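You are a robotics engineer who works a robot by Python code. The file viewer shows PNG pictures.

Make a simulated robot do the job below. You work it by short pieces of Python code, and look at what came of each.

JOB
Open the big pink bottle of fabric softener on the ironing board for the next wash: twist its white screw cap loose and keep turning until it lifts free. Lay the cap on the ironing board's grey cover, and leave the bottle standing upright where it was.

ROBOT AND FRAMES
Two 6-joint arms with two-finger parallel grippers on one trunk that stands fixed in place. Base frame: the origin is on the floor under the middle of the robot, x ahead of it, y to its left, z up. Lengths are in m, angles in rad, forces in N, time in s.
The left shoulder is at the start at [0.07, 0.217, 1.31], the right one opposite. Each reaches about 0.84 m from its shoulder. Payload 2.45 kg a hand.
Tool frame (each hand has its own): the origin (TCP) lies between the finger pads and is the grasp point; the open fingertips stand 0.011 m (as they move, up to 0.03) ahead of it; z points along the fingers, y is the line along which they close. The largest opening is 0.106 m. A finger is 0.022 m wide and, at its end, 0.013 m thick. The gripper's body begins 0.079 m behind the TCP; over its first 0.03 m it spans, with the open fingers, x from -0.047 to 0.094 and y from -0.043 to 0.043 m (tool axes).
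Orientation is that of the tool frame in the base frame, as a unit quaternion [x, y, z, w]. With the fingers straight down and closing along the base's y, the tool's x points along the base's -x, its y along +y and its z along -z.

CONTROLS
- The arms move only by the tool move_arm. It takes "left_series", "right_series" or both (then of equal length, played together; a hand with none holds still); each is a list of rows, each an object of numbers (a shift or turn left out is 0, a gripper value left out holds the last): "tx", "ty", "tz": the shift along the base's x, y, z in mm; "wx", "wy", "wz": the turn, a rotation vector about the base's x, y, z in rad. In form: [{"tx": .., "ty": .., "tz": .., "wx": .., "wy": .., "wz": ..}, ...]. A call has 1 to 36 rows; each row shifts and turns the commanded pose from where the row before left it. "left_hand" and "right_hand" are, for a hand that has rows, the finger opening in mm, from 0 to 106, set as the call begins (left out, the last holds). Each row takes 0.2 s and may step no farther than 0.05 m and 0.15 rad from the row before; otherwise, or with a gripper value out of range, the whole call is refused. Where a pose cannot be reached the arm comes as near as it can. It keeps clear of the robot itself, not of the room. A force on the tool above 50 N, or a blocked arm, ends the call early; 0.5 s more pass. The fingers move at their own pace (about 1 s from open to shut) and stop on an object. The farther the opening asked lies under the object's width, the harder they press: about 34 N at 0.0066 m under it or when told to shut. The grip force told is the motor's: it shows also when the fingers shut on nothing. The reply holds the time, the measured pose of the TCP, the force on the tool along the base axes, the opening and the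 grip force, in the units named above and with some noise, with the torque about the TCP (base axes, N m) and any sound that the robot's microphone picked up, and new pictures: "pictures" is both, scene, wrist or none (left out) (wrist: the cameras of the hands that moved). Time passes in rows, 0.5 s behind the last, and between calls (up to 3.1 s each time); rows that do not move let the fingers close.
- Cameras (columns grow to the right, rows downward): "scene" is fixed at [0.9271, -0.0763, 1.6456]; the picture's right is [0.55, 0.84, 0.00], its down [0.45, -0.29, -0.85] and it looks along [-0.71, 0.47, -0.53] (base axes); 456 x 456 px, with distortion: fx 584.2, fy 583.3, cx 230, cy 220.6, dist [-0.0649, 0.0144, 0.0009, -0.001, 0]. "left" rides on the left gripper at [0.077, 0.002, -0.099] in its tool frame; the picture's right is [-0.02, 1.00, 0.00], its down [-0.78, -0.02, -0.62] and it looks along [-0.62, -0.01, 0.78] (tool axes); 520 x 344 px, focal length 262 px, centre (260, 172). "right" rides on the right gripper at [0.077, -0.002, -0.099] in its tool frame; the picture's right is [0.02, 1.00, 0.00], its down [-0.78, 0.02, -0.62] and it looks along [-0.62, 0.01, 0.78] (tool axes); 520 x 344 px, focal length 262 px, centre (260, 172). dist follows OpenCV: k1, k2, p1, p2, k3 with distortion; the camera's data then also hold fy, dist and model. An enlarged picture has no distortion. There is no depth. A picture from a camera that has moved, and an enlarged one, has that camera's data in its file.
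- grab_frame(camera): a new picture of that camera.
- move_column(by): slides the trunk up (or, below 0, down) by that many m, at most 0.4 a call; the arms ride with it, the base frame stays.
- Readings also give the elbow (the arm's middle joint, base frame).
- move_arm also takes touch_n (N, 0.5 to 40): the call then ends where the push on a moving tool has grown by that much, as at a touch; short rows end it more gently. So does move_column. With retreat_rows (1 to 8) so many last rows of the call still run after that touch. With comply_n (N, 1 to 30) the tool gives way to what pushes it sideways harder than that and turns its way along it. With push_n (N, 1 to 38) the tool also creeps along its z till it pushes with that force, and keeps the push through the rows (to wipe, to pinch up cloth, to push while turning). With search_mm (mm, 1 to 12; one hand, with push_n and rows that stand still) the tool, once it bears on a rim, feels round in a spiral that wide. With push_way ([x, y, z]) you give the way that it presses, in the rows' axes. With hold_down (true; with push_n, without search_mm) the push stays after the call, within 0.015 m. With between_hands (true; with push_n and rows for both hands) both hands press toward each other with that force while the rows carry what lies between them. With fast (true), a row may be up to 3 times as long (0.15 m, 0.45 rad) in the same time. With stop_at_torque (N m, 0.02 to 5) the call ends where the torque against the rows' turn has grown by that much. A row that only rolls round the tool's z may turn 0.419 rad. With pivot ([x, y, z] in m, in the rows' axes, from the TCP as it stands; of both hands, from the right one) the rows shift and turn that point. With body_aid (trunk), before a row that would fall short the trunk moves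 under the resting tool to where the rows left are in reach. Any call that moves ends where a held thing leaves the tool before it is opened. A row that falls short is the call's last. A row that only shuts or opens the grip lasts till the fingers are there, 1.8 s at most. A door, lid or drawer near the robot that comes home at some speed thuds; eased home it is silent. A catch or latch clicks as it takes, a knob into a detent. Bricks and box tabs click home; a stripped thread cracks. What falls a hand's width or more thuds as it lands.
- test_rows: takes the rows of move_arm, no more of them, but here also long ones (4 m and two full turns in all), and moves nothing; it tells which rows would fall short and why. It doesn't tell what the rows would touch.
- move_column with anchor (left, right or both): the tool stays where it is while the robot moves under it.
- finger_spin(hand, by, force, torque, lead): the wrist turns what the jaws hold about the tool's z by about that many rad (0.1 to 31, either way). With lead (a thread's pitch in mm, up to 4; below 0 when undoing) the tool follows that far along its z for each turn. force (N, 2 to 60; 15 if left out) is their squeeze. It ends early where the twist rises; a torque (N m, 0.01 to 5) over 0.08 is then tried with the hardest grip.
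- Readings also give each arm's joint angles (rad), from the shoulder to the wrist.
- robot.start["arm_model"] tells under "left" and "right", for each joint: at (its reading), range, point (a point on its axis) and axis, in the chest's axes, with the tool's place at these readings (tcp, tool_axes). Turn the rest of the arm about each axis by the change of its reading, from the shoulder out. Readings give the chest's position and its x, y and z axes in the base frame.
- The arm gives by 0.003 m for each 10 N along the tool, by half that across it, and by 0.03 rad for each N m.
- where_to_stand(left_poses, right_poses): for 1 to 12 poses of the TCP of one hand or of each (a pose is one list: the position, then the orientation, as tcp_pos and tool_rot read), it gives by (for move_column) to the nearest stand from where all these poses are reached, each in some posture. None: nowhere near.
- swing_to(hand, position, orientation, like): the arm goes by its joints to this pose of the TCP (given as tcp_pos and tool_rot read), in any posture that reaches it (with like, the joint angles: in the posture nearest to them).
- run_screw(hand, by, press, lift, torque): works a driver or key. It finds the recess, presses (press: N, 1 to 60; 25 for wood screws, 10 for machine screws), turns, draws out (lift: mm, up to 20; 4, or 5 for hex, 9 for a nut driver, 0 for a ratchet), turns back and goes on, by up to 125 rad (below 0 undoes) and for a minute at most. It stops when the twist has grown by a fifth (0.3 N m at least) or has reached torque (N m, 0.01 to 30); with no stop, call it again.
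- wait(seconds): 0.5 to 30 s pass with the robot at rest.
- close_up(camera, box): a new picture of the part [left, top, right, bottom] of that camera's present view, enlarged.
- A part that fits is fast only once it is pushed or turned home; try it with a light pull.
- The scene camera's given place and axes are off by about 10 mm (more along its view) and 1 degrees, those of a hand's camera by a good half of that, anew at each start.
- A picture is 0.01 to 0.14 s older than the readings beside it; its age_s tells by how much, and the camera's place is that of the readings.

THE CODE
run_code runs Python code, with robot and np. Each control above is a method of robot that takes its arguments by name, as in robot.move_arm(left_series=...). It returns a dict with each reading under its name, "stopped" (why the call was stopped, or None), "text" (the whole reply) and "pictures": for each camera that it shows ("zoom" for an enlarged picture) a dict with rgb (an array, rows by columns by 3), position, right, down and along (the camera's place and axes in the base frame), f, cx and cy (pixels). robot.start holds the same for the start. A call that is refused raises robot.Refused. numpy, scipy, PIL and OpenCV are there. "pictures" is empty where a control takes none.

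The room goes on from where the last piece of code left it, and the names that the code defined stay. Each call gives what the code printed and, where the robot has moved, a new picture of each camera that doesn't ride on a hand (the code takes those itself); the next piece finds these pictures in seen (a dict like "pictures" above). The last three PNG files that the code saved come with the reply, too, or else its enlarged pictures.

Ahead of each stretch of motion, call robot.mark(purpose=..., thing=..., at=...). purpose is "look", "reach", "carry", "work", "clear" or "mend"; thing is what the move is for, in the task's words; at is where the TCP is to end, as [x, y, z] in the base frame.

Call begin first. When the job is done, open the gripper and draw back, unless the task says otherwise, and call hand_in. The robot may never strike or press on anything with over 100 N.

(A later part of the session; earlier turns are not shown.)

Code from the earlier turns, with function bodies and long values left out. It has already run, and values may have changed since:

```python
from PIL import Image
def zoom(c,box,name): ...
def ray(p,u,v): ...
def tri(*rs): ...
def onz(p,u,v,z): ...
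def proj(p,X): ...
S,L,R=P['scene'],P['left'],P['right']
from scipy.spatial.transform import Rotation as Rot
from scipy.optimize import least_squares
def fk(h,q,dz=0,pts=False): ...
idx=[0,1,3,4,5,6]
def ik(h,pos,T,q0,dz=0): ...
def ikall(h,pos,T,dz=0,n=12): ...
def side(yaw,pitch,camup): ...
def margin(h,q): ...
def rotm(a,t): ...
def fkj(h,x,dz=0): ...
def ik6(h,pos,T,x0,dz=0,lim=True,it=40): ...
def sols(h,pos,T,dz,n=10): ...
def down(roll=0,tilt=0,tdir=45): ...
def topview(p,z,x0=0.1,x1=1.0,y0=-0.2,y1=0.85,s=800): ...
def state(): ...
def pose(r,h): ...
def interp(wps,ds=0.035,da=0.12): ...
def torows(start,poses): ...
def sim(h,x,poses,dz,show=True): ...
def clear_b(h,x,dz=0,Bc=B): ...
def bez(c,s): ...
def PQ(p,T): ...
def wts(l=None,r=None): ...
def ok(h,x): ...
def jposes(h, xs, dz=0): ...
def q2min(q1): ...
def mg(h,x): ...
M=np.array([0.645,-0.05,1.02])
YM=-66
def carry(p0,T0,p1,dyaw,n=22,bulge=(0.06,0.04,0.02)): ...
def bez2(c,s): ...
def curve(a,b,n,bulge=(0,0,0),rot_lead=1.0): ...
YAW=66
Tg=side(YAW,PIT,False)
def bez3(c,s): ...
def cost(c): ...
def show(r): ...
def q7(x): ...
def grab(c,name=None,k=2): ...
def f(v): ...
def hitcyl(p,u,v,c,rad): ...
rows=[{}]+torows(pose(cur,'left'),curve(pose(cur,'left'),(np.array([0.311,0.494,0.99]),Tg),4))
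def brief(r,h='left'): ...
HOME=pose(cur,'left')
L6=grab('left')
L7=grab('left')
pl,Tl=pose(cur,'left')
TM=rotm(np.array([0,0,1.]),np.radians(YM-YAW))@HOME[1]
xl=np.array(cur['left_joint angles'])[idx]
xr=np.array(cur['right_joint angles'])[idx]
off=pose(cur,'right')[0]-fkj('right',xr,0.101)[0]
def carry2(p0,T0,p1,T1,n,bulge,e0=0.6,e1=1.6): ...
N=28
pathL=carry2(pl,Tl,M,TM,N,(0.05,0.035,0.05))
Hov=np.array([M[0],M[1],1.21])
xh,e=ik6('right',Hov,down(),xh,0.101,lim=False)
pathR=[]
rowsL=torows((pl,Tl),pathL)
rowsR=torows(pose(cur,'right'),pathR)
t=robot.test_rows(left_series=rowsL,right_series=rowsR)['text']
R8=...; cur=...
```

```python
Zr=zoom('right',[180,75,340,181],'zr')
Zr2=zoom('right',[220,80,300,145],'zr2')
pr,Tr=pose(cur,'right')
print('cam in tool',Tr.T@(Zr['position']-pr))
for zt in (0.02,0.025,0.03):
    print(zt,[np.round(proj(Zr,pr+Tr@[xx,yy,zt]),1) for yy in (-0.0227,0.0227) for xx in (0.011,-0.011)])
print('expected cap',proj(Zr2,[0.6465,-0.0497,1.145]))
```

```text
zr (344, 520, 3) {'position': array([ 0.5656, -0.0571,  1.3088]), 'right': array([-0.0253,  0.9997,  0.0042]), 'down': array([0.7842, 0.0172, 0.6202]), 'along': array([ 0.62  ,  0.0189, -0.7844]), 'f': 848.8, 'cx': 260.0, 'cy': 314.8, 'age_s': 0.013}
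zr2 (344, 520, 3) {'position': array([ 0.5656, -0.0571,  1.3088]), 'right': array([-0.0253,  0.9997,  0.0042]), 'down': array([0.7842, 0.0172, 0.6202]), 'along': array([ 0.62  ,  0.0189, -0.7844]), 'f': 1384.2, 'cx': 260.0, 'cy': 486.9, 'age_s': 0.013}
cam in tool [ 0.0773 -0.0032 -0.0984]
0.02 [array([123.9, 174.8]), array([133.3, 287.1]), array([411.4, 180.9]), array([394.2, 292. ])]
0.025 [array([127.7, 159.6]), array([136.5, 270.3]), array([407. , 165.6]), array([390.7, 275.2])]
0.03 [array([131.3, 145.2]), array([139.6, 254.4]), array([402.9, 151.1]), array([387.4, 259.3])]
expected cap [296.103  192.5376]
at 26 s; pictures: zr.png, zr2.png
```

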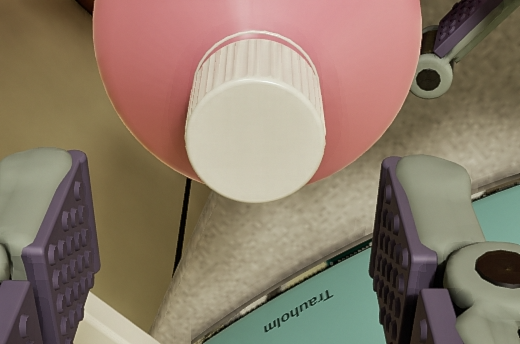

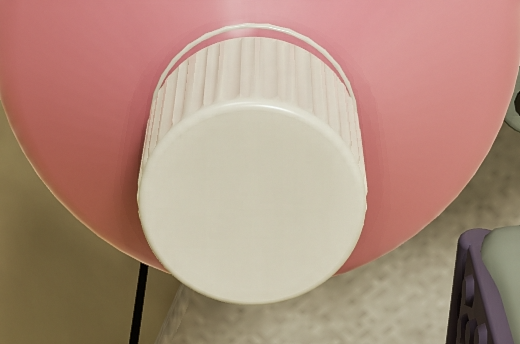

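```python
Fa=zoom('right',[130,110,250,250],'fa'); Fb=zoom('right',[265,110,385,250],'fb')
Fc=zoom('right',[90,100,410,344],'fc')
```

```text
fa (344, 520, 3) {'position': array([ 0.5656, -0.0571,  1.3088]), 'right': array([-0.0253,  0.9997,  0.0042]), 'down': array([0.7842, 0.0172, 0.6202]), 'along': array([ 0.62  ,  0.0189, -0.7844]), 'f': 642.7, 'cx': 432.0, 'cy': 152.3, 'age_s': 0.013}
fb (344, 520, 3) {'position': array([ 0.5656, -0.0571,  1.3088]), 'right': array([-0.0253,  0.9997,  0.0042]), 'down': array([0.7842, 0.0172, 0.6202]), 'along': array([ 0.62  ,  0.0189, -0.7844]), 'f': 642.7, 'cx': 100.3, 'cy': 152.3, 'age_s': 0.013}
fc (344, 520, 3) {'position': array([ 0.5656, -0.0571,  1.3088]), 'right': array([-0.0253,  0.9997,  0.0042]), 'down': array([0.7842, 0.0172, 0.6202]), 'along': array([ 0.62  ,  0.0189, -0.7844]), 'f': 368.7, 'cx': 274.1, 'cy': 101.5, 'age_s': 0.013}
at 26 s; pictures: fa.png, fb.png, fc.png
```

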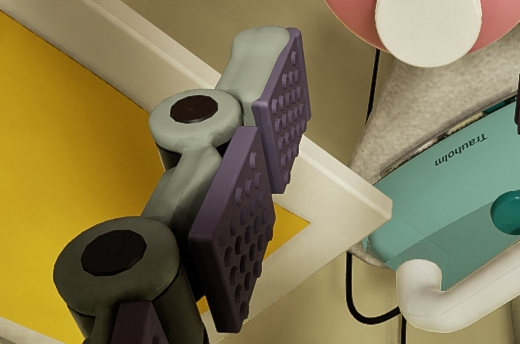

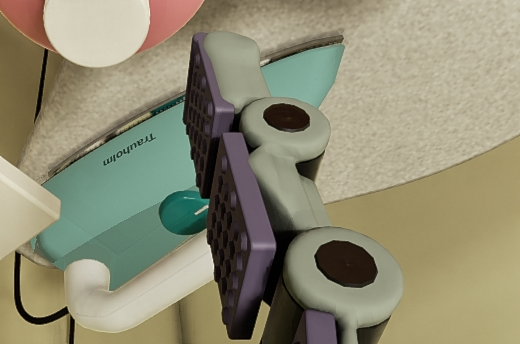

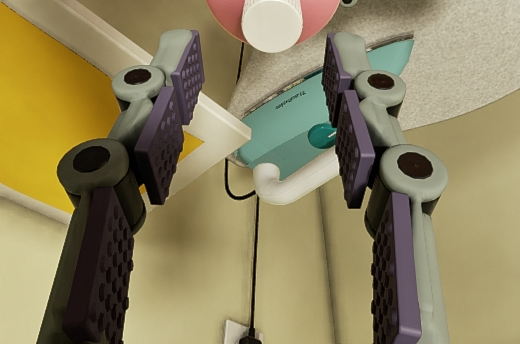

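```python
def nrm(p,u,v): return np.array([(u-p['cx'])/p['f'],(v-p['cy'])/p['f']])
keys=[(0,1),(0,-1),(1,1),(1,-1),(2,1),(3,1),(3,-1),(2,-1)]
A46=[(302,30),(311,116),(268,103),(284,192),(256,128),(211,243),(239,332),(275,222)]
B46=[(193,35),(183,121),(215,110),(201,198),(223,134),(252,250),(229,338),(206,228)]
A106=[(265,281),(290,354),(203,362),(240,431),(184,384),(77,513),(152,580),(225,458)]
B106=[(737,291),(714,362),(787,373),(753,440),(808,395),(888,523),(824,592),(767,468)]
obs=[]
for k,a,b in zip(keys,A46,B46): obs+= [(0,k,-1,nrm(Fa,*a)),(0,k,1,nrm(Fb,*b))]
for k,a,b in zip(keys,A106,B106): obs+= [(1,k,-1,nrm(R,a[0]/2,a[1]/2)),(1,k,1,nrm(R,b[0]/2,b[1]/2))]
C_n=np.array([0.077,-0.002,-0.099]); Rn=Tr.T@np.c_[Zr['right'],Zr['down'],Zr['along']]
def unpack(v): return C_n+v[:3],Rot.from_rotvec(v[3:6]).as_matrix()@Rn
def res(v):
    c,Rc=unpack(v); zs=np.r_[0.011,v[6:9]]; out=[]
    for o,(lv,sx),sy,m in obs:
        X=np.array([sx*v[11],sy*((0.0454 if o==0 else 0.1058)/2+v[10]),zs[lv]+(v[9] if o==0 else 0)])
        q=Rc.T@(X-c); out+=list((q[:2]/q[2]-m)*262/0.6)
    return np.r_[out,v[:3]/0.007,v[3:6]/0.01,(v[11]-0.011)/0.001]
s=least_squares(res,[0,0,0,0,0,0,-0.015,-0.02,-0.045,0.015,0,0.011]); print(s.x,np.abs(s.fun).max(),np.sqrt(np.mean(s.fun**2)))
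cR,RcR=unpack(s.x)
def rayR(p,u,v):
    d=RcR@np.r_[nrm(p,u,v),1]; return cR,d/np.linalg.norm(d)
o,d=rayR(Zr2,252.5,201)
for zc in (1.14,1.145,1.15,1.155):
    X=o+d*((pr[2]-zc)-o[2])/d[2]; print(zc,'tool',X,'base',pr+Tr@X,'diam',229/Zr2['f']*((X-o)@RcR[:,2]))
```

```text
[-0.0042  0.006   0.0063  0.0105  0.0175  0.008  -0.017  -0.0243 -0.0501
  0.0185  0.0018  0.0103] 7.415788541100853 2.311882304300663
1.14 tool [-0.006   0.0031  0.0703] base [ 0.6485 -0.0505  1.14  ] diam 0.029335755924374395
1.145 tool [-0.0036  0.0031  0.0653] base [ 0.6461 -0.0505  1.145 ] diam 0.028436150374720293
1.15 tool [-0.0011  0.0031  0.0603] base [ 0.6437 -0.0505  1.15  ] diam 0.027536544825066234
1.155 tool [0.0013 0.0031 0.0553] base [ 0.6413 -0.0505  1.155 ] diam 0.026636939275412125
at 26 s; pictures: none, as the robot has not moved
```

```python
G=np.array([0.6455,-0.0503,1.161])
robot.mark(purpose='reach',thing='white screw cap',at=G.tolist())
rows=torows(pose(cur,'right'),curve(pose(cur,'right'),(G,down()),4))
t=robot.test_rows(right_series=rows)['text']; print(t)
cur=robot.move_arm(right_series=rows); brief(cur,'right'); brief(cur)
Zr3=zoom('right',[180,95,330,205],'zr3'); R9=grab('right','right')
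pr,Tr=pose(cur,'right')
```

```text
every row is in reach
27.6 None {'tcp_pos': [0.6447, -0.0499, 1.1608], 'tool_rot': [0.0, 1.0, 0.001, -0.002], 'contact_force': [0.9, 0.1, 0.3], 'moment': [0.03, -0.01, -0.02], 'width': 0.0454, 'finger_force': 0.1, 'joint angles': [1.079, -0.312, 0.0, 0.808, -0.152, -1.901, 0.225]}
27.6 None {'tcp_pos': [0.6466, -0.0496, 1.0197], 'tool_rot': [0.43, 0.665, -0.335, 0.51], 'contact_force': [0.5, -0.6, -7.3], 'moment': [0.02, -0.01, -0.04], 'width': 0.0774, 'finger_force': 33.3, 'joint angles': [0.546, -0.14, 0.0, 0.806, 1.272, -1.021, -1.662]}
zr3 (344, 520, 3) {'position': array([ 0.5679, -0.0529,  1.2589]), 'right': array([-0.0249,  0.9997,  0.0014]), 'down': array([0.7852, 0.0187, 0.619 ]), 'along': array([ 0.6187,  0.0165, -0.7854]), 'f': 817.9, 'cx': 275.6, 'cy': 240.8, 'age_s': 0.04}
at 28 s; pictures: scene, zr3.png, right.png
```

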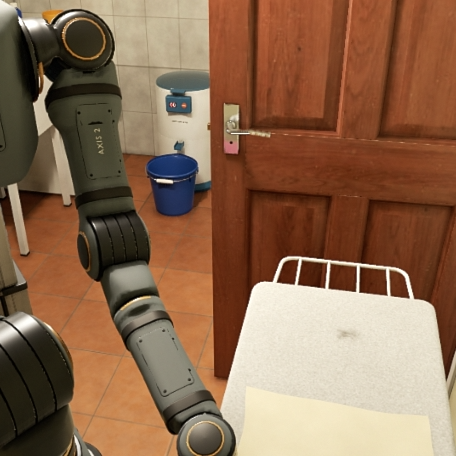

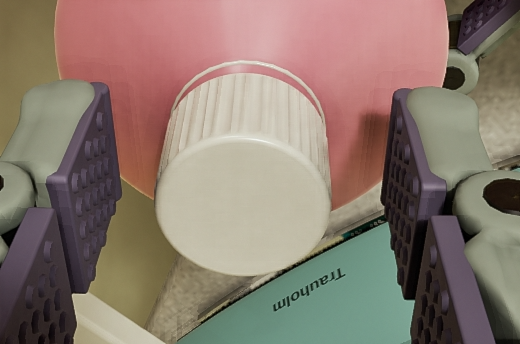

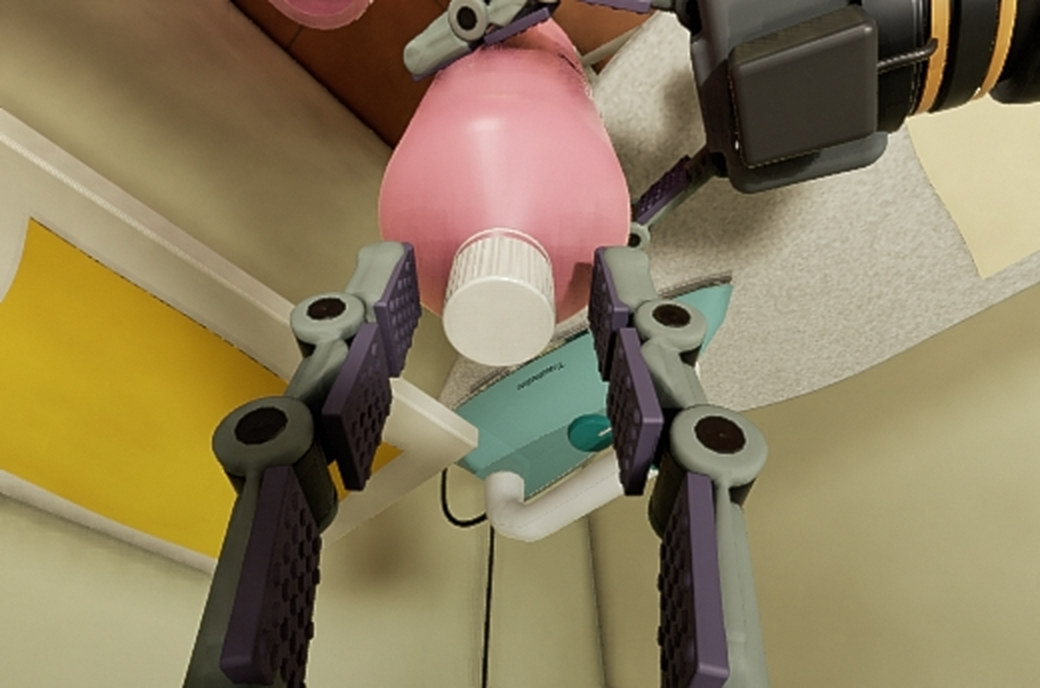

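```python
p0,T0=np.array([0.6427,-0.0537,1.2103]),Rot.from_quat([0,1,0.001,-0.001]).as_matrix()
o1,d1=rayR(Zr2,252.5,201); o2,d2=rayR(Zr3,243,203)
X,e=tri((p0+T0@o1,T0@d1),(pr+Tr@o2,Tr@d2)); print(X,e,Tr.T@(X-pr))
for zt in (0.010,0.013,0.016,0.019):
    Y=o2+d2*(zt-o2[2])/d2[2]; print(Y,176/Zr3['f']*((Y-o2)@RcR[:,2]))
```

```text
[ 0.6432 -0.0505  1.1511] [np.float64(4.684403645247368e-06), np.float64(4.684403645338881e-06)] [ 0.0015 -0.0006  0.0097]
[ 0.0013 -0.0006  0.01  ] 0.026904715585683126
[-0.0008 -0.0007  0.013 ] 0.027690270918651866
[-0.0029 -0.0009  0.016 ] 0.028475826251620602
[-0.005 -0.001  0.019] 0.029261381584589335
at 28 s; pictures: none, as the robot has not moved
```

```python
robot.mark(purpose='work',thing='white screw cap',at=[0.645,-0.05,1.166])
cur=robot.finger_spin(hand='right',by=-9.5,force=30,torque=1.5,lead=-3); show(cur)
R10=grab('right','right'); L10=grab('left','left'); Zr4=zoom('right',[180,95,330,205],'zr4')
```

```text
t: 69.4
left_tcp_pos: [0.6461, -0.0493, 1.0203]
left_tool_rot: [0.432, 0.664, -0.33, 0.513]
left_contact_force: [0.1, 0.5, -8.6]
left_mean force: [-0.56, -0.28, -7.8]
left_moment: [0.02, 0.02, 0.03]
left_width: 0.0765
left_finger_force: 30.5
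left_joint angles: [0.541, -0.14, 0.0, 0.815, 1.274, -1.021, -1.672]
left_elbow: [0.2471, 0.1768, 1.1704]
right_tcp_pos: [0.647, -0.0476, 1.1663]
right_tool_rot: [-0.33, 0.944, 0.0, 0.003]
right_contact_force: [-0.5, 1.0, 0.1]
right_mean force: [0.33, 0.38, 0.16]
right_moment: [0.01, 0.0, 0.0]
right_width: 0.0413
right_finger_force: 0.1
right_joint angles: [1.093, -0.314, 0.0, 0.796, -0.152, -1.895, -0.44]
right_elbow: [0.3345, -0.1288, 1.3086]
trunk travel left (down, up): [-0.884, 0.056]
chest position: [0.0072, 0.0012, 1.4116]
chest axes: [[1.0, 0.0, -0.005], [0.0, 1.0, -0.0002], [0.005, 0.0002, 1.0]]
fingers rolled: -6.388
strokes: 5
stopped: it turns too hard, or the strokes slip, at about 0.72 N m
zr4 (344, 520, 3) {'position': array([ 0.5892, -0.0987,  1.2645]), 'right': array([-0.6377,  0.7703, -0.0019]), 'down': array([0.6001, 0.4982, 0.6259]), 'along': array([ 0.483 ,  0.3979, -0.7799]), 'f': 817.9, 'cx': 275.6, 'cy': 240.8, 'age_s': 0.016}
at 69 s; pictures: scene, right.png, left.png, zr4.png
```

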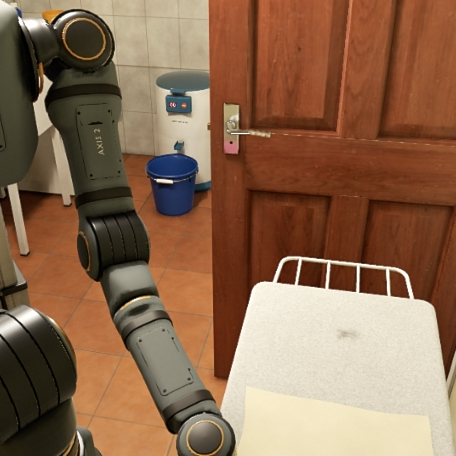

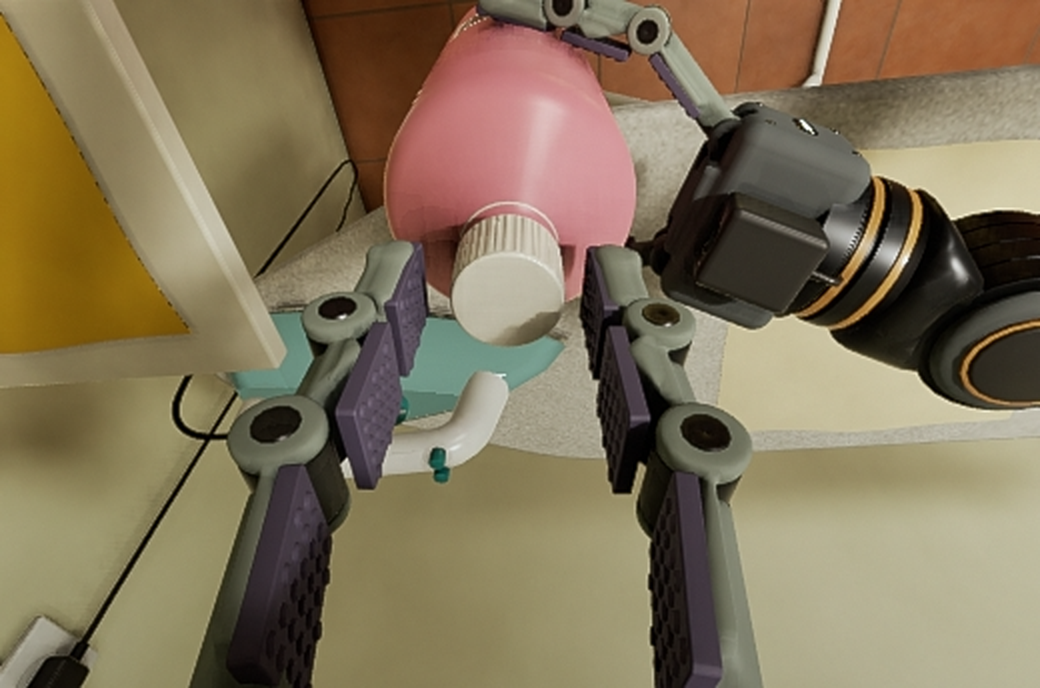

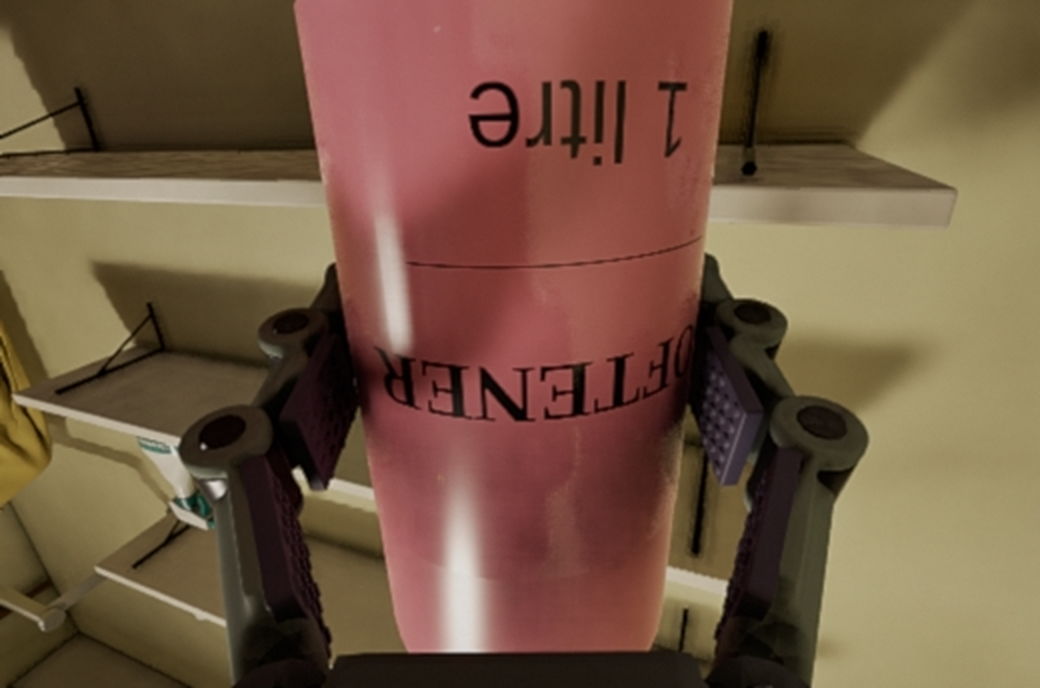

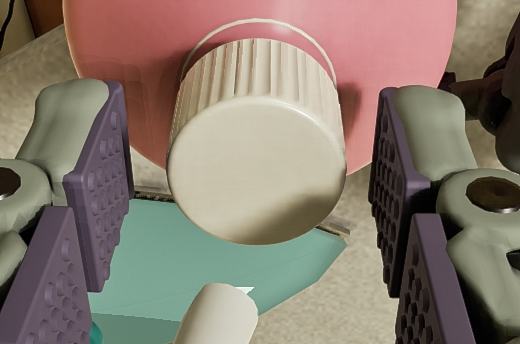

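```python
Zr5=zoom('right',[210,95,300,180],'zr5')
pr,Tr=pose(cur,'right')
def circ(p,c,rad,n=200):
    a=np.linspace(0,2*np.pi,n); X=c+rad*np.c_[np.cos(a),np.sin(a),0*a]; q=(X-cR)@RcR
    return np.c_[p['cx']+p['f']*q[:,0]/q[:,2],p['cy']+p['f']*q[:,1]/q[:,2]]
def fit(p,l,r,t,b,vb,vr,rad=0.0137):
    def f(c):
        u=circ(p,c,rad); return [u[:,0].min()-l,u[:,0].max()-r,u[:,1].min()-t,u[:,1].max()-b]
    s=least_squares(f,[0,0,0.012],diff_step=1e-3,x_scale=0.001); c=s.x
    zb_=least_squares(lambda z:[circ(p,np.r_[c[:2],z],rad)[:,1].min()-vb],[0.03]).x[0]
    zr_=least_squares(lambda z:[circ(p,np.r_[c[:2],z],rad)[:,1].min()-vr],[0.03]).x[0]
    print(c,np.round(s.fun,1),'cap h',zb_-c[2],'ring',zr_-c[2])
fit(Zr3,155,331,134,275,73,61)
fit(Zr4,167,347,98,245,39,18)
Image.fromarray(np.r_[Zr3['rgb'],Zr4['rgb']]).resize((1040,1376),Image.LANCZOS).save('cmp.png')
```

```text
zr5 (344, 520, 3) {'position': array([ 0.5892, -0.0987,  1.2645]), 'right': array([-0.6377,  0.7703, -0.0019]), 'down': array([0.6001, 0.4982, 0.6259]), 'along': array([ 0.483 ,  0.3979, -0.7799]), 'f': 1058.5, 'cx': 280.2, 'cy': 311.6, 'age_s': 0.016}
[-0.0016 -0.0007  0.0125] [ 0.8 -0.8 -0.9  1. ] cap h 0.019891347877364976 ring 0.024504370876508676
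[0.0037 0.0014 0.0137] [ 1.2 -1.2 -1.3  1.5] cap h 0.020221710018882073 ring 0.02902205058070649
at 69 s; pictures: zr5.png, cmp.png
```

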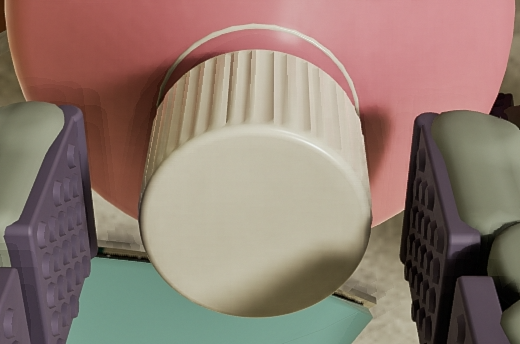

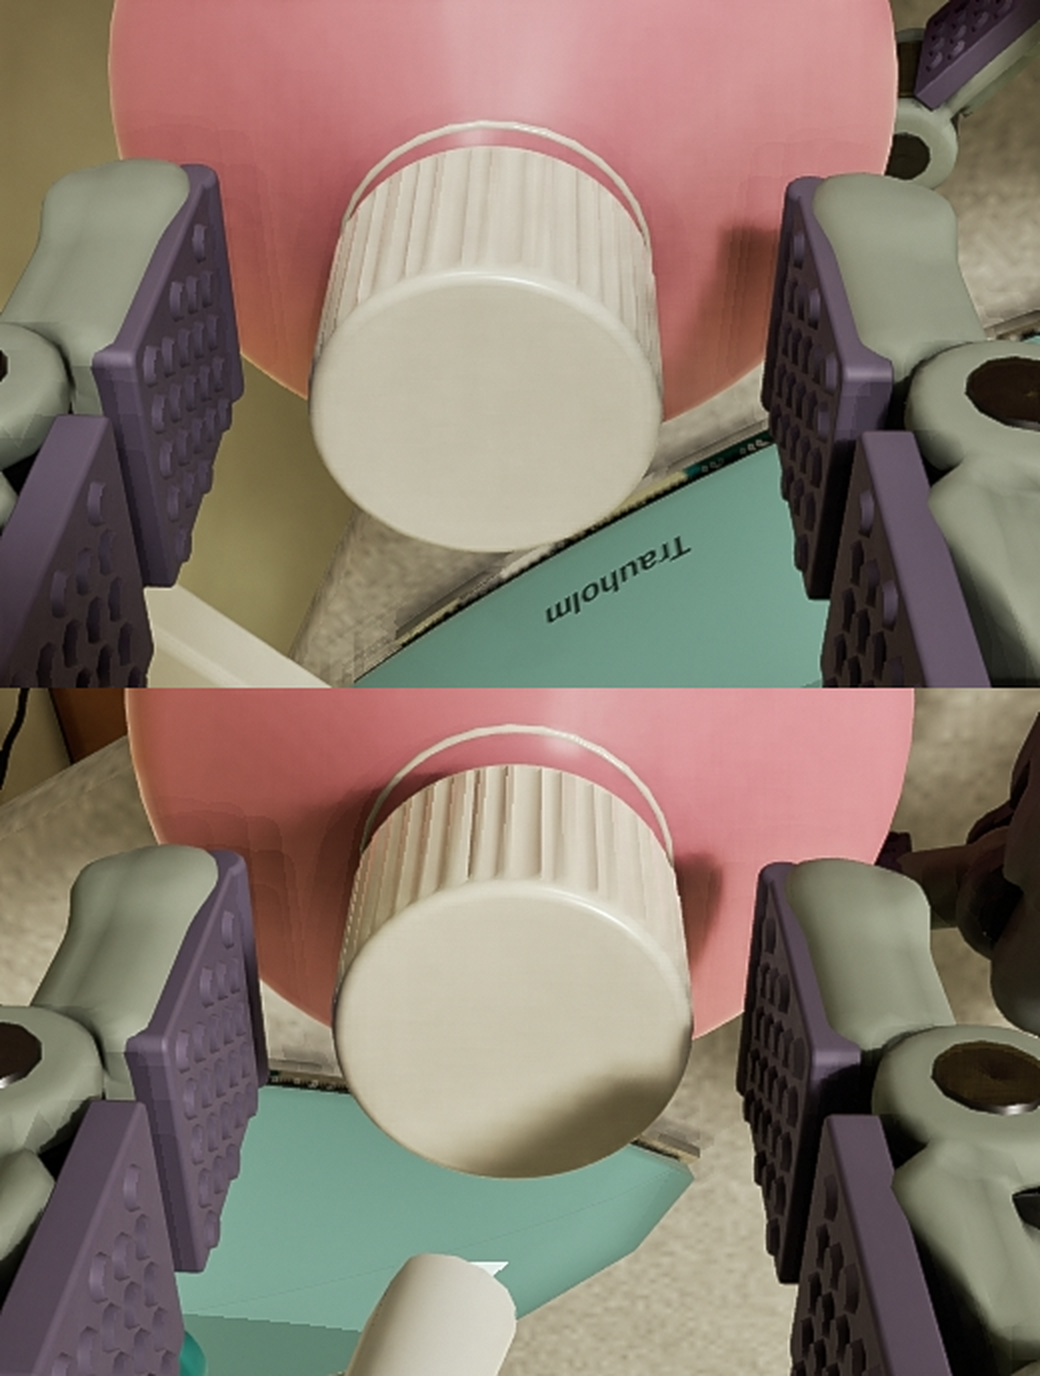

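```python
robot.mark(purpose='work',thing='white screw cap',at=[0.644,-0.0492,1.166])
cur=robot.move_arm(right_series=[dict(tx=-3.0,ty=-1.6,tz=-0.5)]); brief(cur,'right')
cur=robot.move_arm(right_series=[{}],right_hand=0); brief(cur,'right'); brief(cur)
rows=[dict(wz=0.2,tz=0.13)]*5
cur=robot.move_arm(right_series=rows,stop_at_torque=0.45); brief(cur,'right'); brief(cur); print(cur['text'][-400:])
Zr6=zoom('right',[180,95,330,205],'zr6')
```

```text
70.2 None {'tcp_pos': [0.6448, -0.048, 1.1652], 'tool_rot': [-0.329, 0.944, 0.0, 0.003], 'contact_force': [-0.7, 0.1, 0.2], 'moment': [0.01, -0.02, 0.04], 'width': 0.0413, 'finger_force': 0.1, 'joint angles': [1.07, -0.318, 0.0, 0.834, -0.161, -1.911, -0.447]}
70.9 None {'tcp_pos': [0.6448, -0.048, 1.1648], 'tool_rot': [-0.33, 0.944, -0.001, 0.003], 'contact_force': [0.5, 0.5, 0.6], 'mean force': [-0.05, 0.04, -0.13], 'moment': [0.0, 0.0, 0.0], 'width': 0.0271, 'finger_force': 33.9, 'joint angles': [1.072, -0.316, 0.0, 0.831, -0.159, -1.909, -0.445]}
70.9 None {'tcp_pos': [0.6454, -0.05, 1.0198], 'tool_rot': [0.434, 0.663, -0.331, 0.512], 'contact_force': [0.7, -0.4, -6.3], 'mean force': [0.03, 0.02, -7.1], 'moment': [0.02, 0.0, -0.02], 'width': 0.0765, 'finger_force': 30.1, 'joint angles': [0.541, -0.14, 0.0, 0.815, 1.274, -1.021, -1.672]}
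71.9 stopped in row 3 (right hand): the torque grew by the amount asked; the commanded pose is now the measured one {'tcp_pos': [0.6467, -0.0498, 1.1647], 'tool_rot': [-0.396, 0.918, 0.003, 0.005], 'contact_force': [0.0, 0.3, 0.7], 'moment': [0.03, 0.02, -0.01], 'width': 0.0276, 'finger_force': 33.5, 'joint angles': [1.07, -0.314, 0.0, 0.834, -0.154, -1.906, -0.593]}
71.9 stopped in row 3 (right hand): the torque grew by the amount asked; the commanded pose is now the measured one {'tcp_pos': [0.6463, -0.0496, 1.0207], 'tool_rot': [0.431, 0.667, -0.324, 0.514], 'contact_force': [0.3, 0.2, -6.1], 'moment': [0.02, 0.03, -0.05], 'width': 0.0765, 'finger_force': 29.9, 'joint angles': [0.529, -0.145, 0.0, 0.84, 1.255, -1.009, -1.658]}
154, -1.906, -0.593]
right_elbow: [0.3329, -0.1256, 1.3023]
right joints allow a turn about the tool's z of: [3.491, -2.269]
trunk travel left (down, up): [-0.884, 0.056]
chest position: [0.0074, 0.0013, 1.4116]
chest axes: [[1.0, 0.0, -0.0052], [0.0, 1.0, -0.0002], [0.0052, 0.0002, 1.0]]
stopped in row 3 (right hand): the torque grew by the amount asked; the commanded pose is now the measured one
zr6 (344, 520, 3) {'position': array([ 0.594 , -0.1086,  1.2618]), 'right': array([-0.7435,  0.6687,  0.0005]), 'down': array([0.5197, 0.5774, 0.6297]), 'along': array([ 0.4208,  0.4685, -0.7769]), 'f': 817.9, 'cx': 275.6, 'cy': 240.8, 'age_s': 0.021}
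at 72 s; pictures: scene, zr6.png
```

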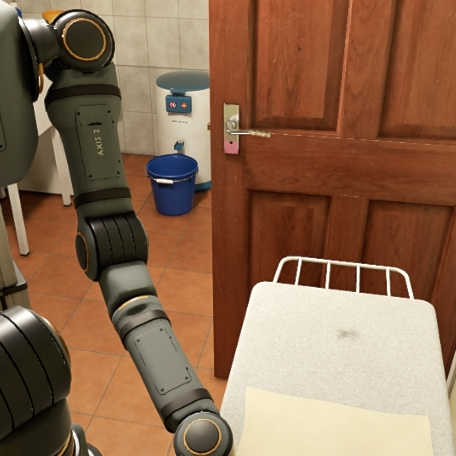

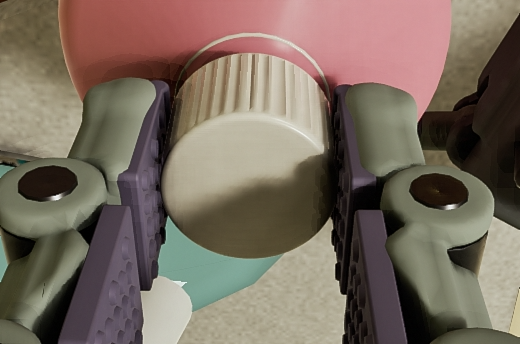

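```python
robot.mark(purpose='work',thing='white screw cap',at=[0.6467,-0.0498,1.18])
cur=robot.move_arm(right_series=[dict(tz=2)]*7,touch_n=5); brief(cur,'right'); brief(cur)
Zr7=zoom('right',[180,80,330,205],'zr7')
```

```text
73.3 stopped in row 4 (right hand): the force on the tool changed by as much as was asked; the commanded pose now lies on the row's line, as far along as the tool got {'tcp_pos': [0.646, -0.049, 1.1663], 'tool_rot': [-0.393, 0.92, 0.002, 0.005], 'contact_force': [0.3, 0.9, -1.5], 'moment': [0.05, 0.0, 0.02], 'width': 0.0276, 'finger_force': 34.1, 'joint angles': [1.072, -0.312, 0.0, 0.836, -0.152, -1.908, -0.585]}
73.3 stopped in row 4 (right hand): the force on the tool changed by as much as was asked; the commanded pose now lies on the row's line, as far along as the tool got {'tcp_pos': [0.647, -0.0492, 1.0218], 'tool_rot': [0.431, 0.668, -0.323, 0.514], 'contact_force': [0.8, -1.7, -4.5], 'moment': [0.16, 0.02, -0.02], 'width': 0.0765, 'finger_force': 30.0, 'joint angles': [0.525, -0.145, 0.0, 0.848, 1.248, -1.007, -1.649]}
zr7 (344, 520, 3) {'position': array([ 0.593 , -0.1079,  1.263 ]), 'right': array([-0.7372,  0.6757, -0.0021]), 'down': array([0.5228, 0.5723, 0.6318]), 'along': array([ 0.4281,  0.4646, -0.7751]), 'f': 719.8, 'cx': 273.8, 'cy': 253.2, 'age_s': 0.017}
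at 73 s; pictures: scene, zr7.png
```

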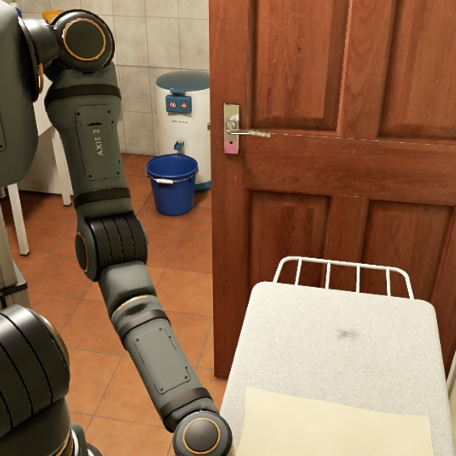

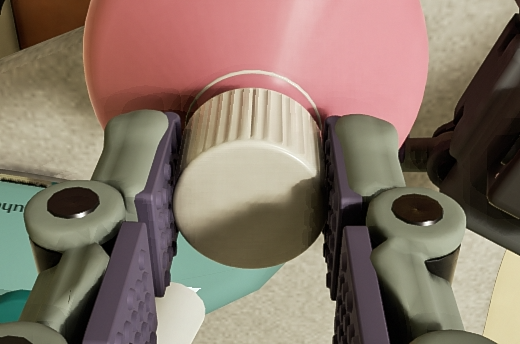

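```python
Za=zoom('right',[210,100,300,185],'za')
robot.mark(purpose='mend',thing='white screw cap',at=[0.646,-0.049,1.168])
cur=robot.move_arm(right_series=[dict(wz=-0.05)]*5,stop_at_torque=0.2,push_n=3,push_way=[0,0,1]); show(cur)
Zb=zoom('right',[210,100,300,185],'zb')
```

```text
za (344, 520, 3) {'position': array([ 0.593 , -0.1079,  1.263 ]), 'right': array([-0.7372,  0.6757, -0.0021]), 'down': array([0.5228, 0.5723, 0.6318]), 'along': array([ 0.4281,  0.4646, -0.7751]), 'f': 1058.5, 'cx': 280.2, 'cy': 291.4, 'age_s': 0.017}
t: 74.8
left_tcp_pos: [0.6461, -0.0504, 1.0214]
left_tool_rot: [0.432, 0.667, -0.322, 0.515]
left_contact_force: [0.0, -0.3, -3.1]
left_moment: [0.08, -0.04, -0.07]
left_width: 0.0765
left_finger_force: 30.5
left_joint angles: [0.525, -0.145, 0.0, 0.852, 1.248, -1.007, -1.651]
left_elbow: [0.2442, 0.174, 1.1724]
right_tcp_pos: [0.6466, -0.0488, 1.1666]
right_tool_rot: [-0.277, 0.961, 0.001, 0.007]
right_contact_force: [1.2, 0.8, -5.4]
right_moment: [0.02, -0.03, 0.03]
right_width: 0.0276
right_finger_force: 34.2
right_joint angles: [1.07, -0.316, 0.0, 0.84, -0.157, -1.909, -0.337]
right_elbow: [0.3342, -0.1253, 1.2993]
right joints allow a turn about the tool's z of: [3.316, -2.618]
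trunk travel left (down, up): [-0.884, 0.056]
chest position: [0.0072, 0.0012, 1.4116]
chest axes: [[1.0, 0.0, -0.005], [0.0, 1.0, -0.0001], [0.005, 0.0001, 1.0]]
zb (344, 520, 3) {'position': array([ 0.5806, -0.0928,  1.2637]), 'right': array([-0.5484,  0.8362, -0.0012]), 'down': array([0.648 , 0.4258, 0.6315]), 'along': array([ 0.5286,  0.3455, -0.7753]), 'f': 1058.5, 'cx': 280.2, 'cy': 291.4, 'age_s': 0.027}
at 75 s; pictures: scene, za.png, zb.png
```

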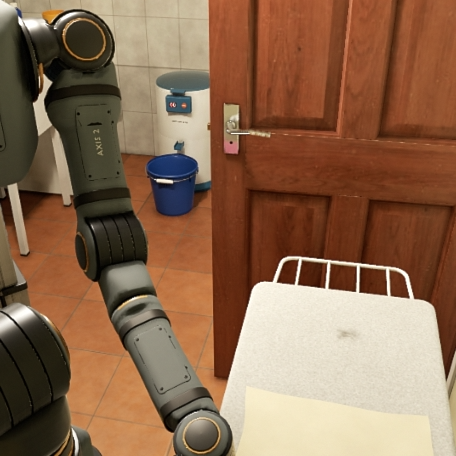

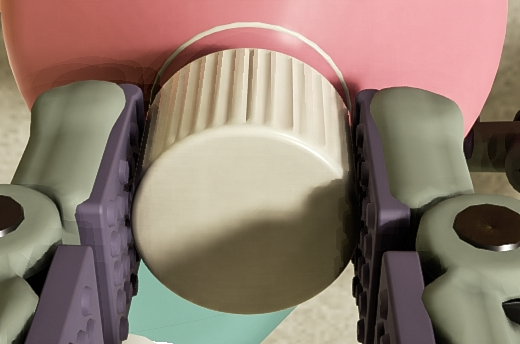

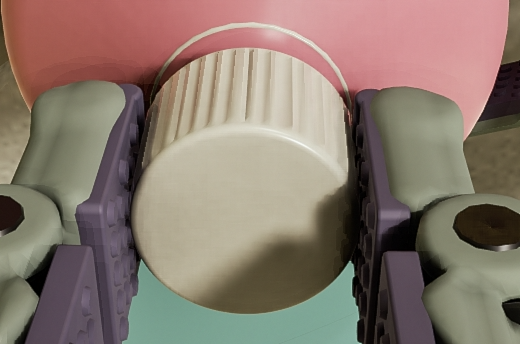

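```python
robot.mark(purpose='work',thing='white screw cap',at=[0.646,-0.049,1.185])
cur=robot.move_arm(right_series=[dict(wz=0.08)]*12,stop_at_torque=0.35,push_n=4,push_way=[0,0,1]); show(cur)
Zb2=zoom('right',[210,100,300,185],'zb2')
```

```text
t: 77.8
left_tcp_pos: [0.6462, -0.0506, 1.021]
left_tool_rot: [0.43, 0.668, -0.322, 0.514]
left_contact_force: [0.6, -0.2, -7.2]
left_moment: [0.02, 0.04, 0.0]
left_width: 0.0765
left_finger_force: 30.3
left_joint angles: [0.525, -0.145, 0.0, 0.846, 1.25, -1.007, -1.649]
left_elbow: [0.2391, 0.1749, 1.1736]
right_tcp_pos: [0.6452, -0.0501, 1.1769]
right_tool_rot: [-0.688, 0.725, 0.002, 0.005]
right_contact_force: [0.0, 0.0, 0.6]
right_moment: [0.06, 0.03, 0.03]
right_width: 0.0276
right_finger_force: 33.9
right_joint angles: [1.094, -0.311, 0.0, 0.833, -0.143, -1.93, -1.293]
right_elbow: [0.333, -0.1253, 1.3076]
right joints allow a turn about the tool's z of: [4.189, -1.571]
trunk travel left (down, up): [-0.884, 0.056]
chest position: [0.0071, 0.0012, 1.4116]
chest axes: [[1.0, 0.0, -0.005], [0.0, 1.0, -0.0001], [0.005, 0.0001, 1.0]]
zb2 (344, 520, 3) {'position': array([ 0.642 , -0.1274,  1.2755]), 'right': array([-0.9995,  0.0306, -0.0051]), 'down': array([0.0206, 0.7774, 0.6287]), 'along': array([ 0.0231,  0.6283, -0.7777]), 'f': 1058.5, 'cx': 280.2, 'cy': 291.4, 'age_s': 0.045}
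at 78 s; pictures: scene, zb2.png
```

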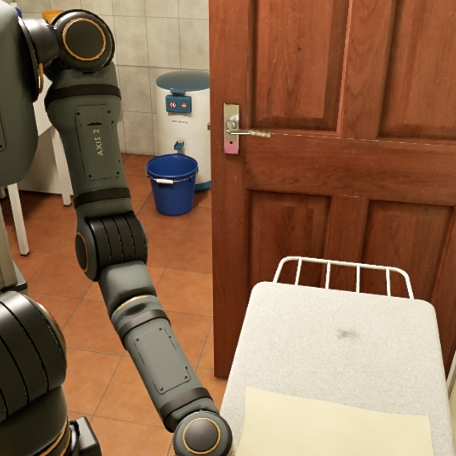

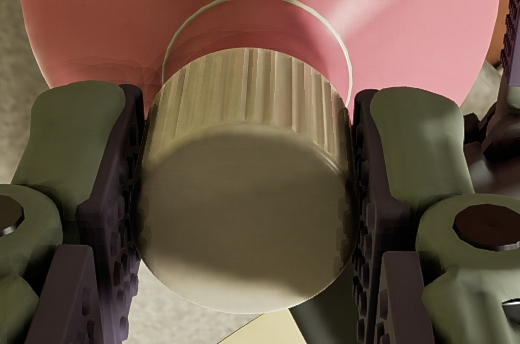

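```python
robot.mark(purpose='work',thing='white screw cap',at=[0.646,-0.05,1.203])
cur=robot.move_arm(right_series=[dict(tz=4),dict(tz=6),dict(tz=8),dict(tz=8)],touch_n=5); brief(cur,'right'); brief(cur)
R11=grab('right','right'); L11=grab('left','left')
```

```text
79.6 None {'tcp_pos': [0.6434, -0.0499, 1.2038], 'tool_rot': [-0.688, 0.725, 0.002, 0.004], 'contact_force': [0.8, 0.6, -0.7], 'moment': [0.01, 0.01, 0.02], 'width': 0.0276, 'finger_force': 33.8, 'joint angles': [1.133, -0.312, 0.0, 0.846, -0.136, -1.983, -1.29]}
79.6 None {'tcp_pos': [0.6462, -0.0506, 1.0209], 'tool_rot': [0.43, 0.668, -0.323, 0.515], 'contact_force': [0.0, 0.1, -7.6], 'moment': [0.01, 0.01, 0.0], 'width': 0.0765, 'finger_force': 30.2, 'joint angles': [0.525, -0.145, 0.0, 0.846, 1.251, -1.007, -1.651]}
at 80 s; pictures: scene, right.png, left.png
```

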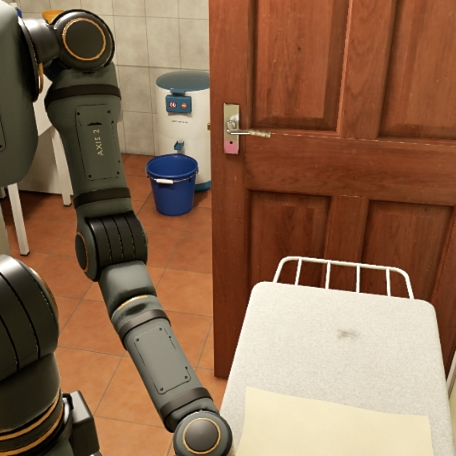

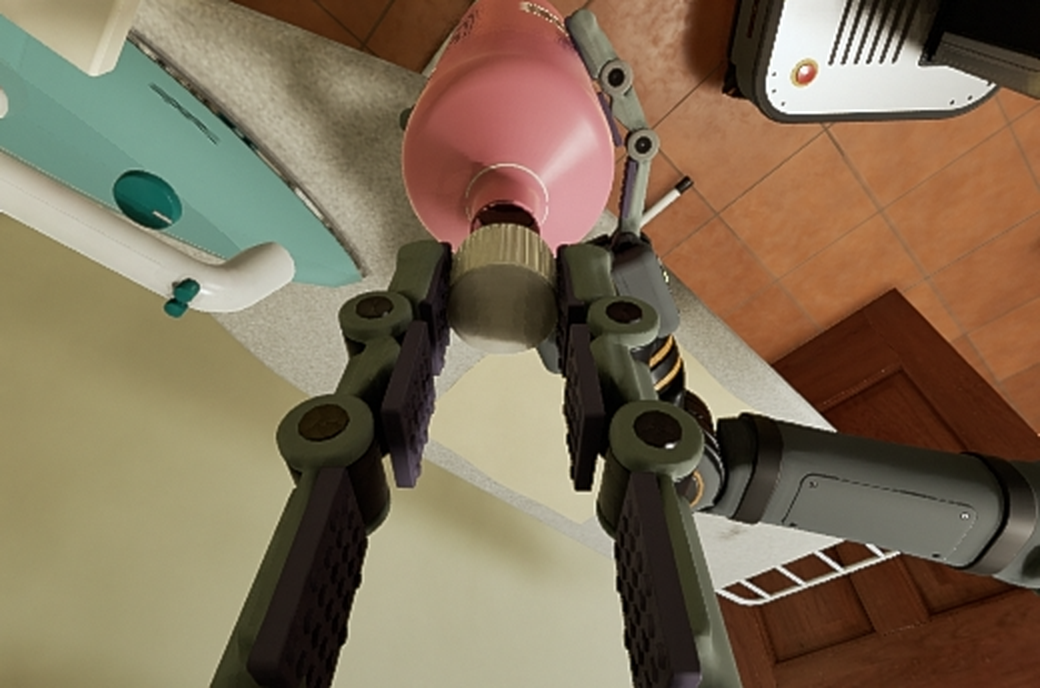

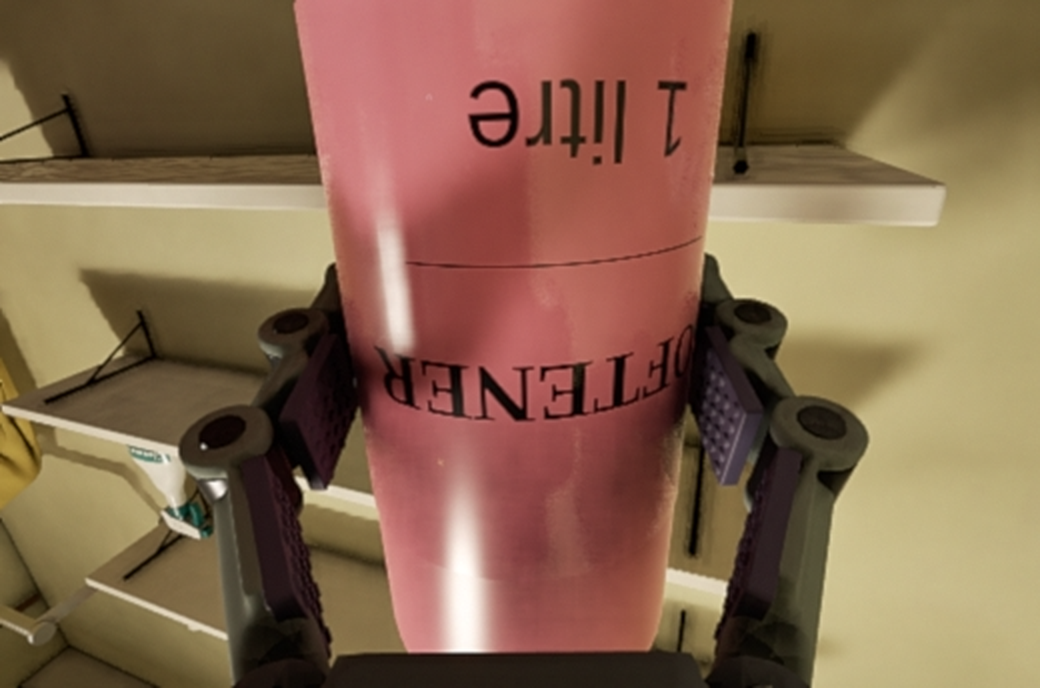

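```python
def calib(p,pos,q):
    T=Rot.from_quat(q).as_matrix(); d=dict(p); Rc=T@RcR
    d.update(position=np.array(pos)+T@cR,right=Rc[:,0],down=Rc[:,1],along=Rc[:,2]); return d
Rc0=calib(R,robot.start['right_tcp_pos'],robot.start['right_tool_rot'])
Rc8=calib(R8,[0.6427,-0.0537,1.2103],[0,1,0.001,-0.001])
Rc9=calib(R9,[0.6447,-0.0499,1.1608],[0,1,0.001,-0.002])
Rc10=calib(R10,[0.647,-0.0476,1.1663],[-0.33,0.944,0,0.003])
Rc11=calib(R11,cur['right_tcp_pos'],cur['right_tool_rot'])
print('cloth corner',tri(ray(Rc0,801/2,237/2),ray(Rc8,946/2,252/2),ray(Rc9,983/2,278/2),ray(Rc10,718/2,431/2)))
print('iron tip',tri(ray(Rc0,609/2,238/2),ray(Rc8,718/2,251/2),ray(Rc9,732/2,279/2),ray(Rc11,365/2,279/2)))
zb=0.877
def tv(p): return topview(p,zb,0.5,0.95,-0.2,0.3,1000)
Image.fromarray(np.r_[np.c_[tv(Rc0).transpose(2,0,1),tv(Rc9).transpose(2,0,1)].transpose(1,2,0),np.c_[tv(Rc10).transpose(2,0,1),tv(Rc11).transpose(2,0,1)].transpose(1,2,0)]).save('tv.png')
for dz in (0,-0.03):
  for spot in ((0.66,0.05),(0.67,0.045),(0.68,0.04),(0.69,0.035),(0.70,0.03)):
    best=None
    for tilt in range(14,40,1):
        for td in (30,40,50,60,70):
            T=down(td,tilt,td); p=np.r_[spot,zb+0.006]-0.034*T[:,2]
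            x,e=ik6('right',p,T,[1.0,-0.3,0.5,0,-1,0],dz,lim=False)
            if e<3e-4 and mg('right',x)>0.012 and x[2]>0.3: best=(tilt,td,np.round(x,2),np.round(p,3));break
        if best:break
    print(dz,spot,best)
```

```text
cloth corner (array([0.7809, 0.3366, 0.8734]), [np.float64(0.0007318888178970989), np.float64(0.0032946842796993613), np.float64(0.0029324439012499066), np.float64(0.005617438809868321)])
iron tip (array([0.7954, 0.1343, 0.8607]), [np.float64(0.0038660152253171126), np.float64(0.0023856154379672772), np.float64(0.0031542860797928707), np.float64(0.004056377244436533)])
0 (0.66, 0.05) (20, 70, array([ 1.05, -0.31,  0.35,  0.14, -1.22, -1.  ]), array([0.656, 0.039, 0.915]))
0 (0.67, 0.045) (19, 60, array([ 1.05, -0.32,  0.36,  0.08, -1.19, -0.81]), array([0.664, 0.035, 0.915]))
0 (0.68, 0.04) (19, 50, array([ 1.04, -0.32,  0.38,  0.03, -1.16, -0.62]), array([0.673, 0.032, 0.915]))
0 (0.69, 0.035) (19, 40, array([ 1.07, -0.33,  0.32, -0.02, -1.11, -0.42]), array([0.682, 0.028, 0.915]))
0 (0.7, 0.03) (22, 40, array([ 1.02, -0.31,  0.4 ,  0.01, -1.09, -0.46]), array([0.69 , 0.022, 0.915]))
-0.03 (0.66, 0.05) (16, 70, array([ 1.11, -0.34,  0.34,  0.08, -1.31, -0.94]), array([0.657, 0.041, 0.916]))
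-0.03 (0.67, 0.045) (16, 60, array([ 1.1 , -0.34,  0.37,  0.04, -1.29, -0.77]), array([0.665, 0.037, 0.916]))
-0.03 (0.68, 0.04) (16, 50, array([ 1.11, -0.34,  0.35,  0.  , -1.25, -0.58]), array([0.674, 0.033, 0.916]))
-0.03 (0.69, 0.035) (19, 50, array([ 1.07, -0.32,  0.41,  0.04, -1.23, -0.62]), array([0.683, 0.027, 0.915]))
-0.03 (0.7, 0.03) (19, 40, array([ 1.1 , -0.32,  0.36, -0.01, -1.17, -0.43]), array([0.692, 0.023, 0.915]))
at 80 s; pictures: tv.png
```

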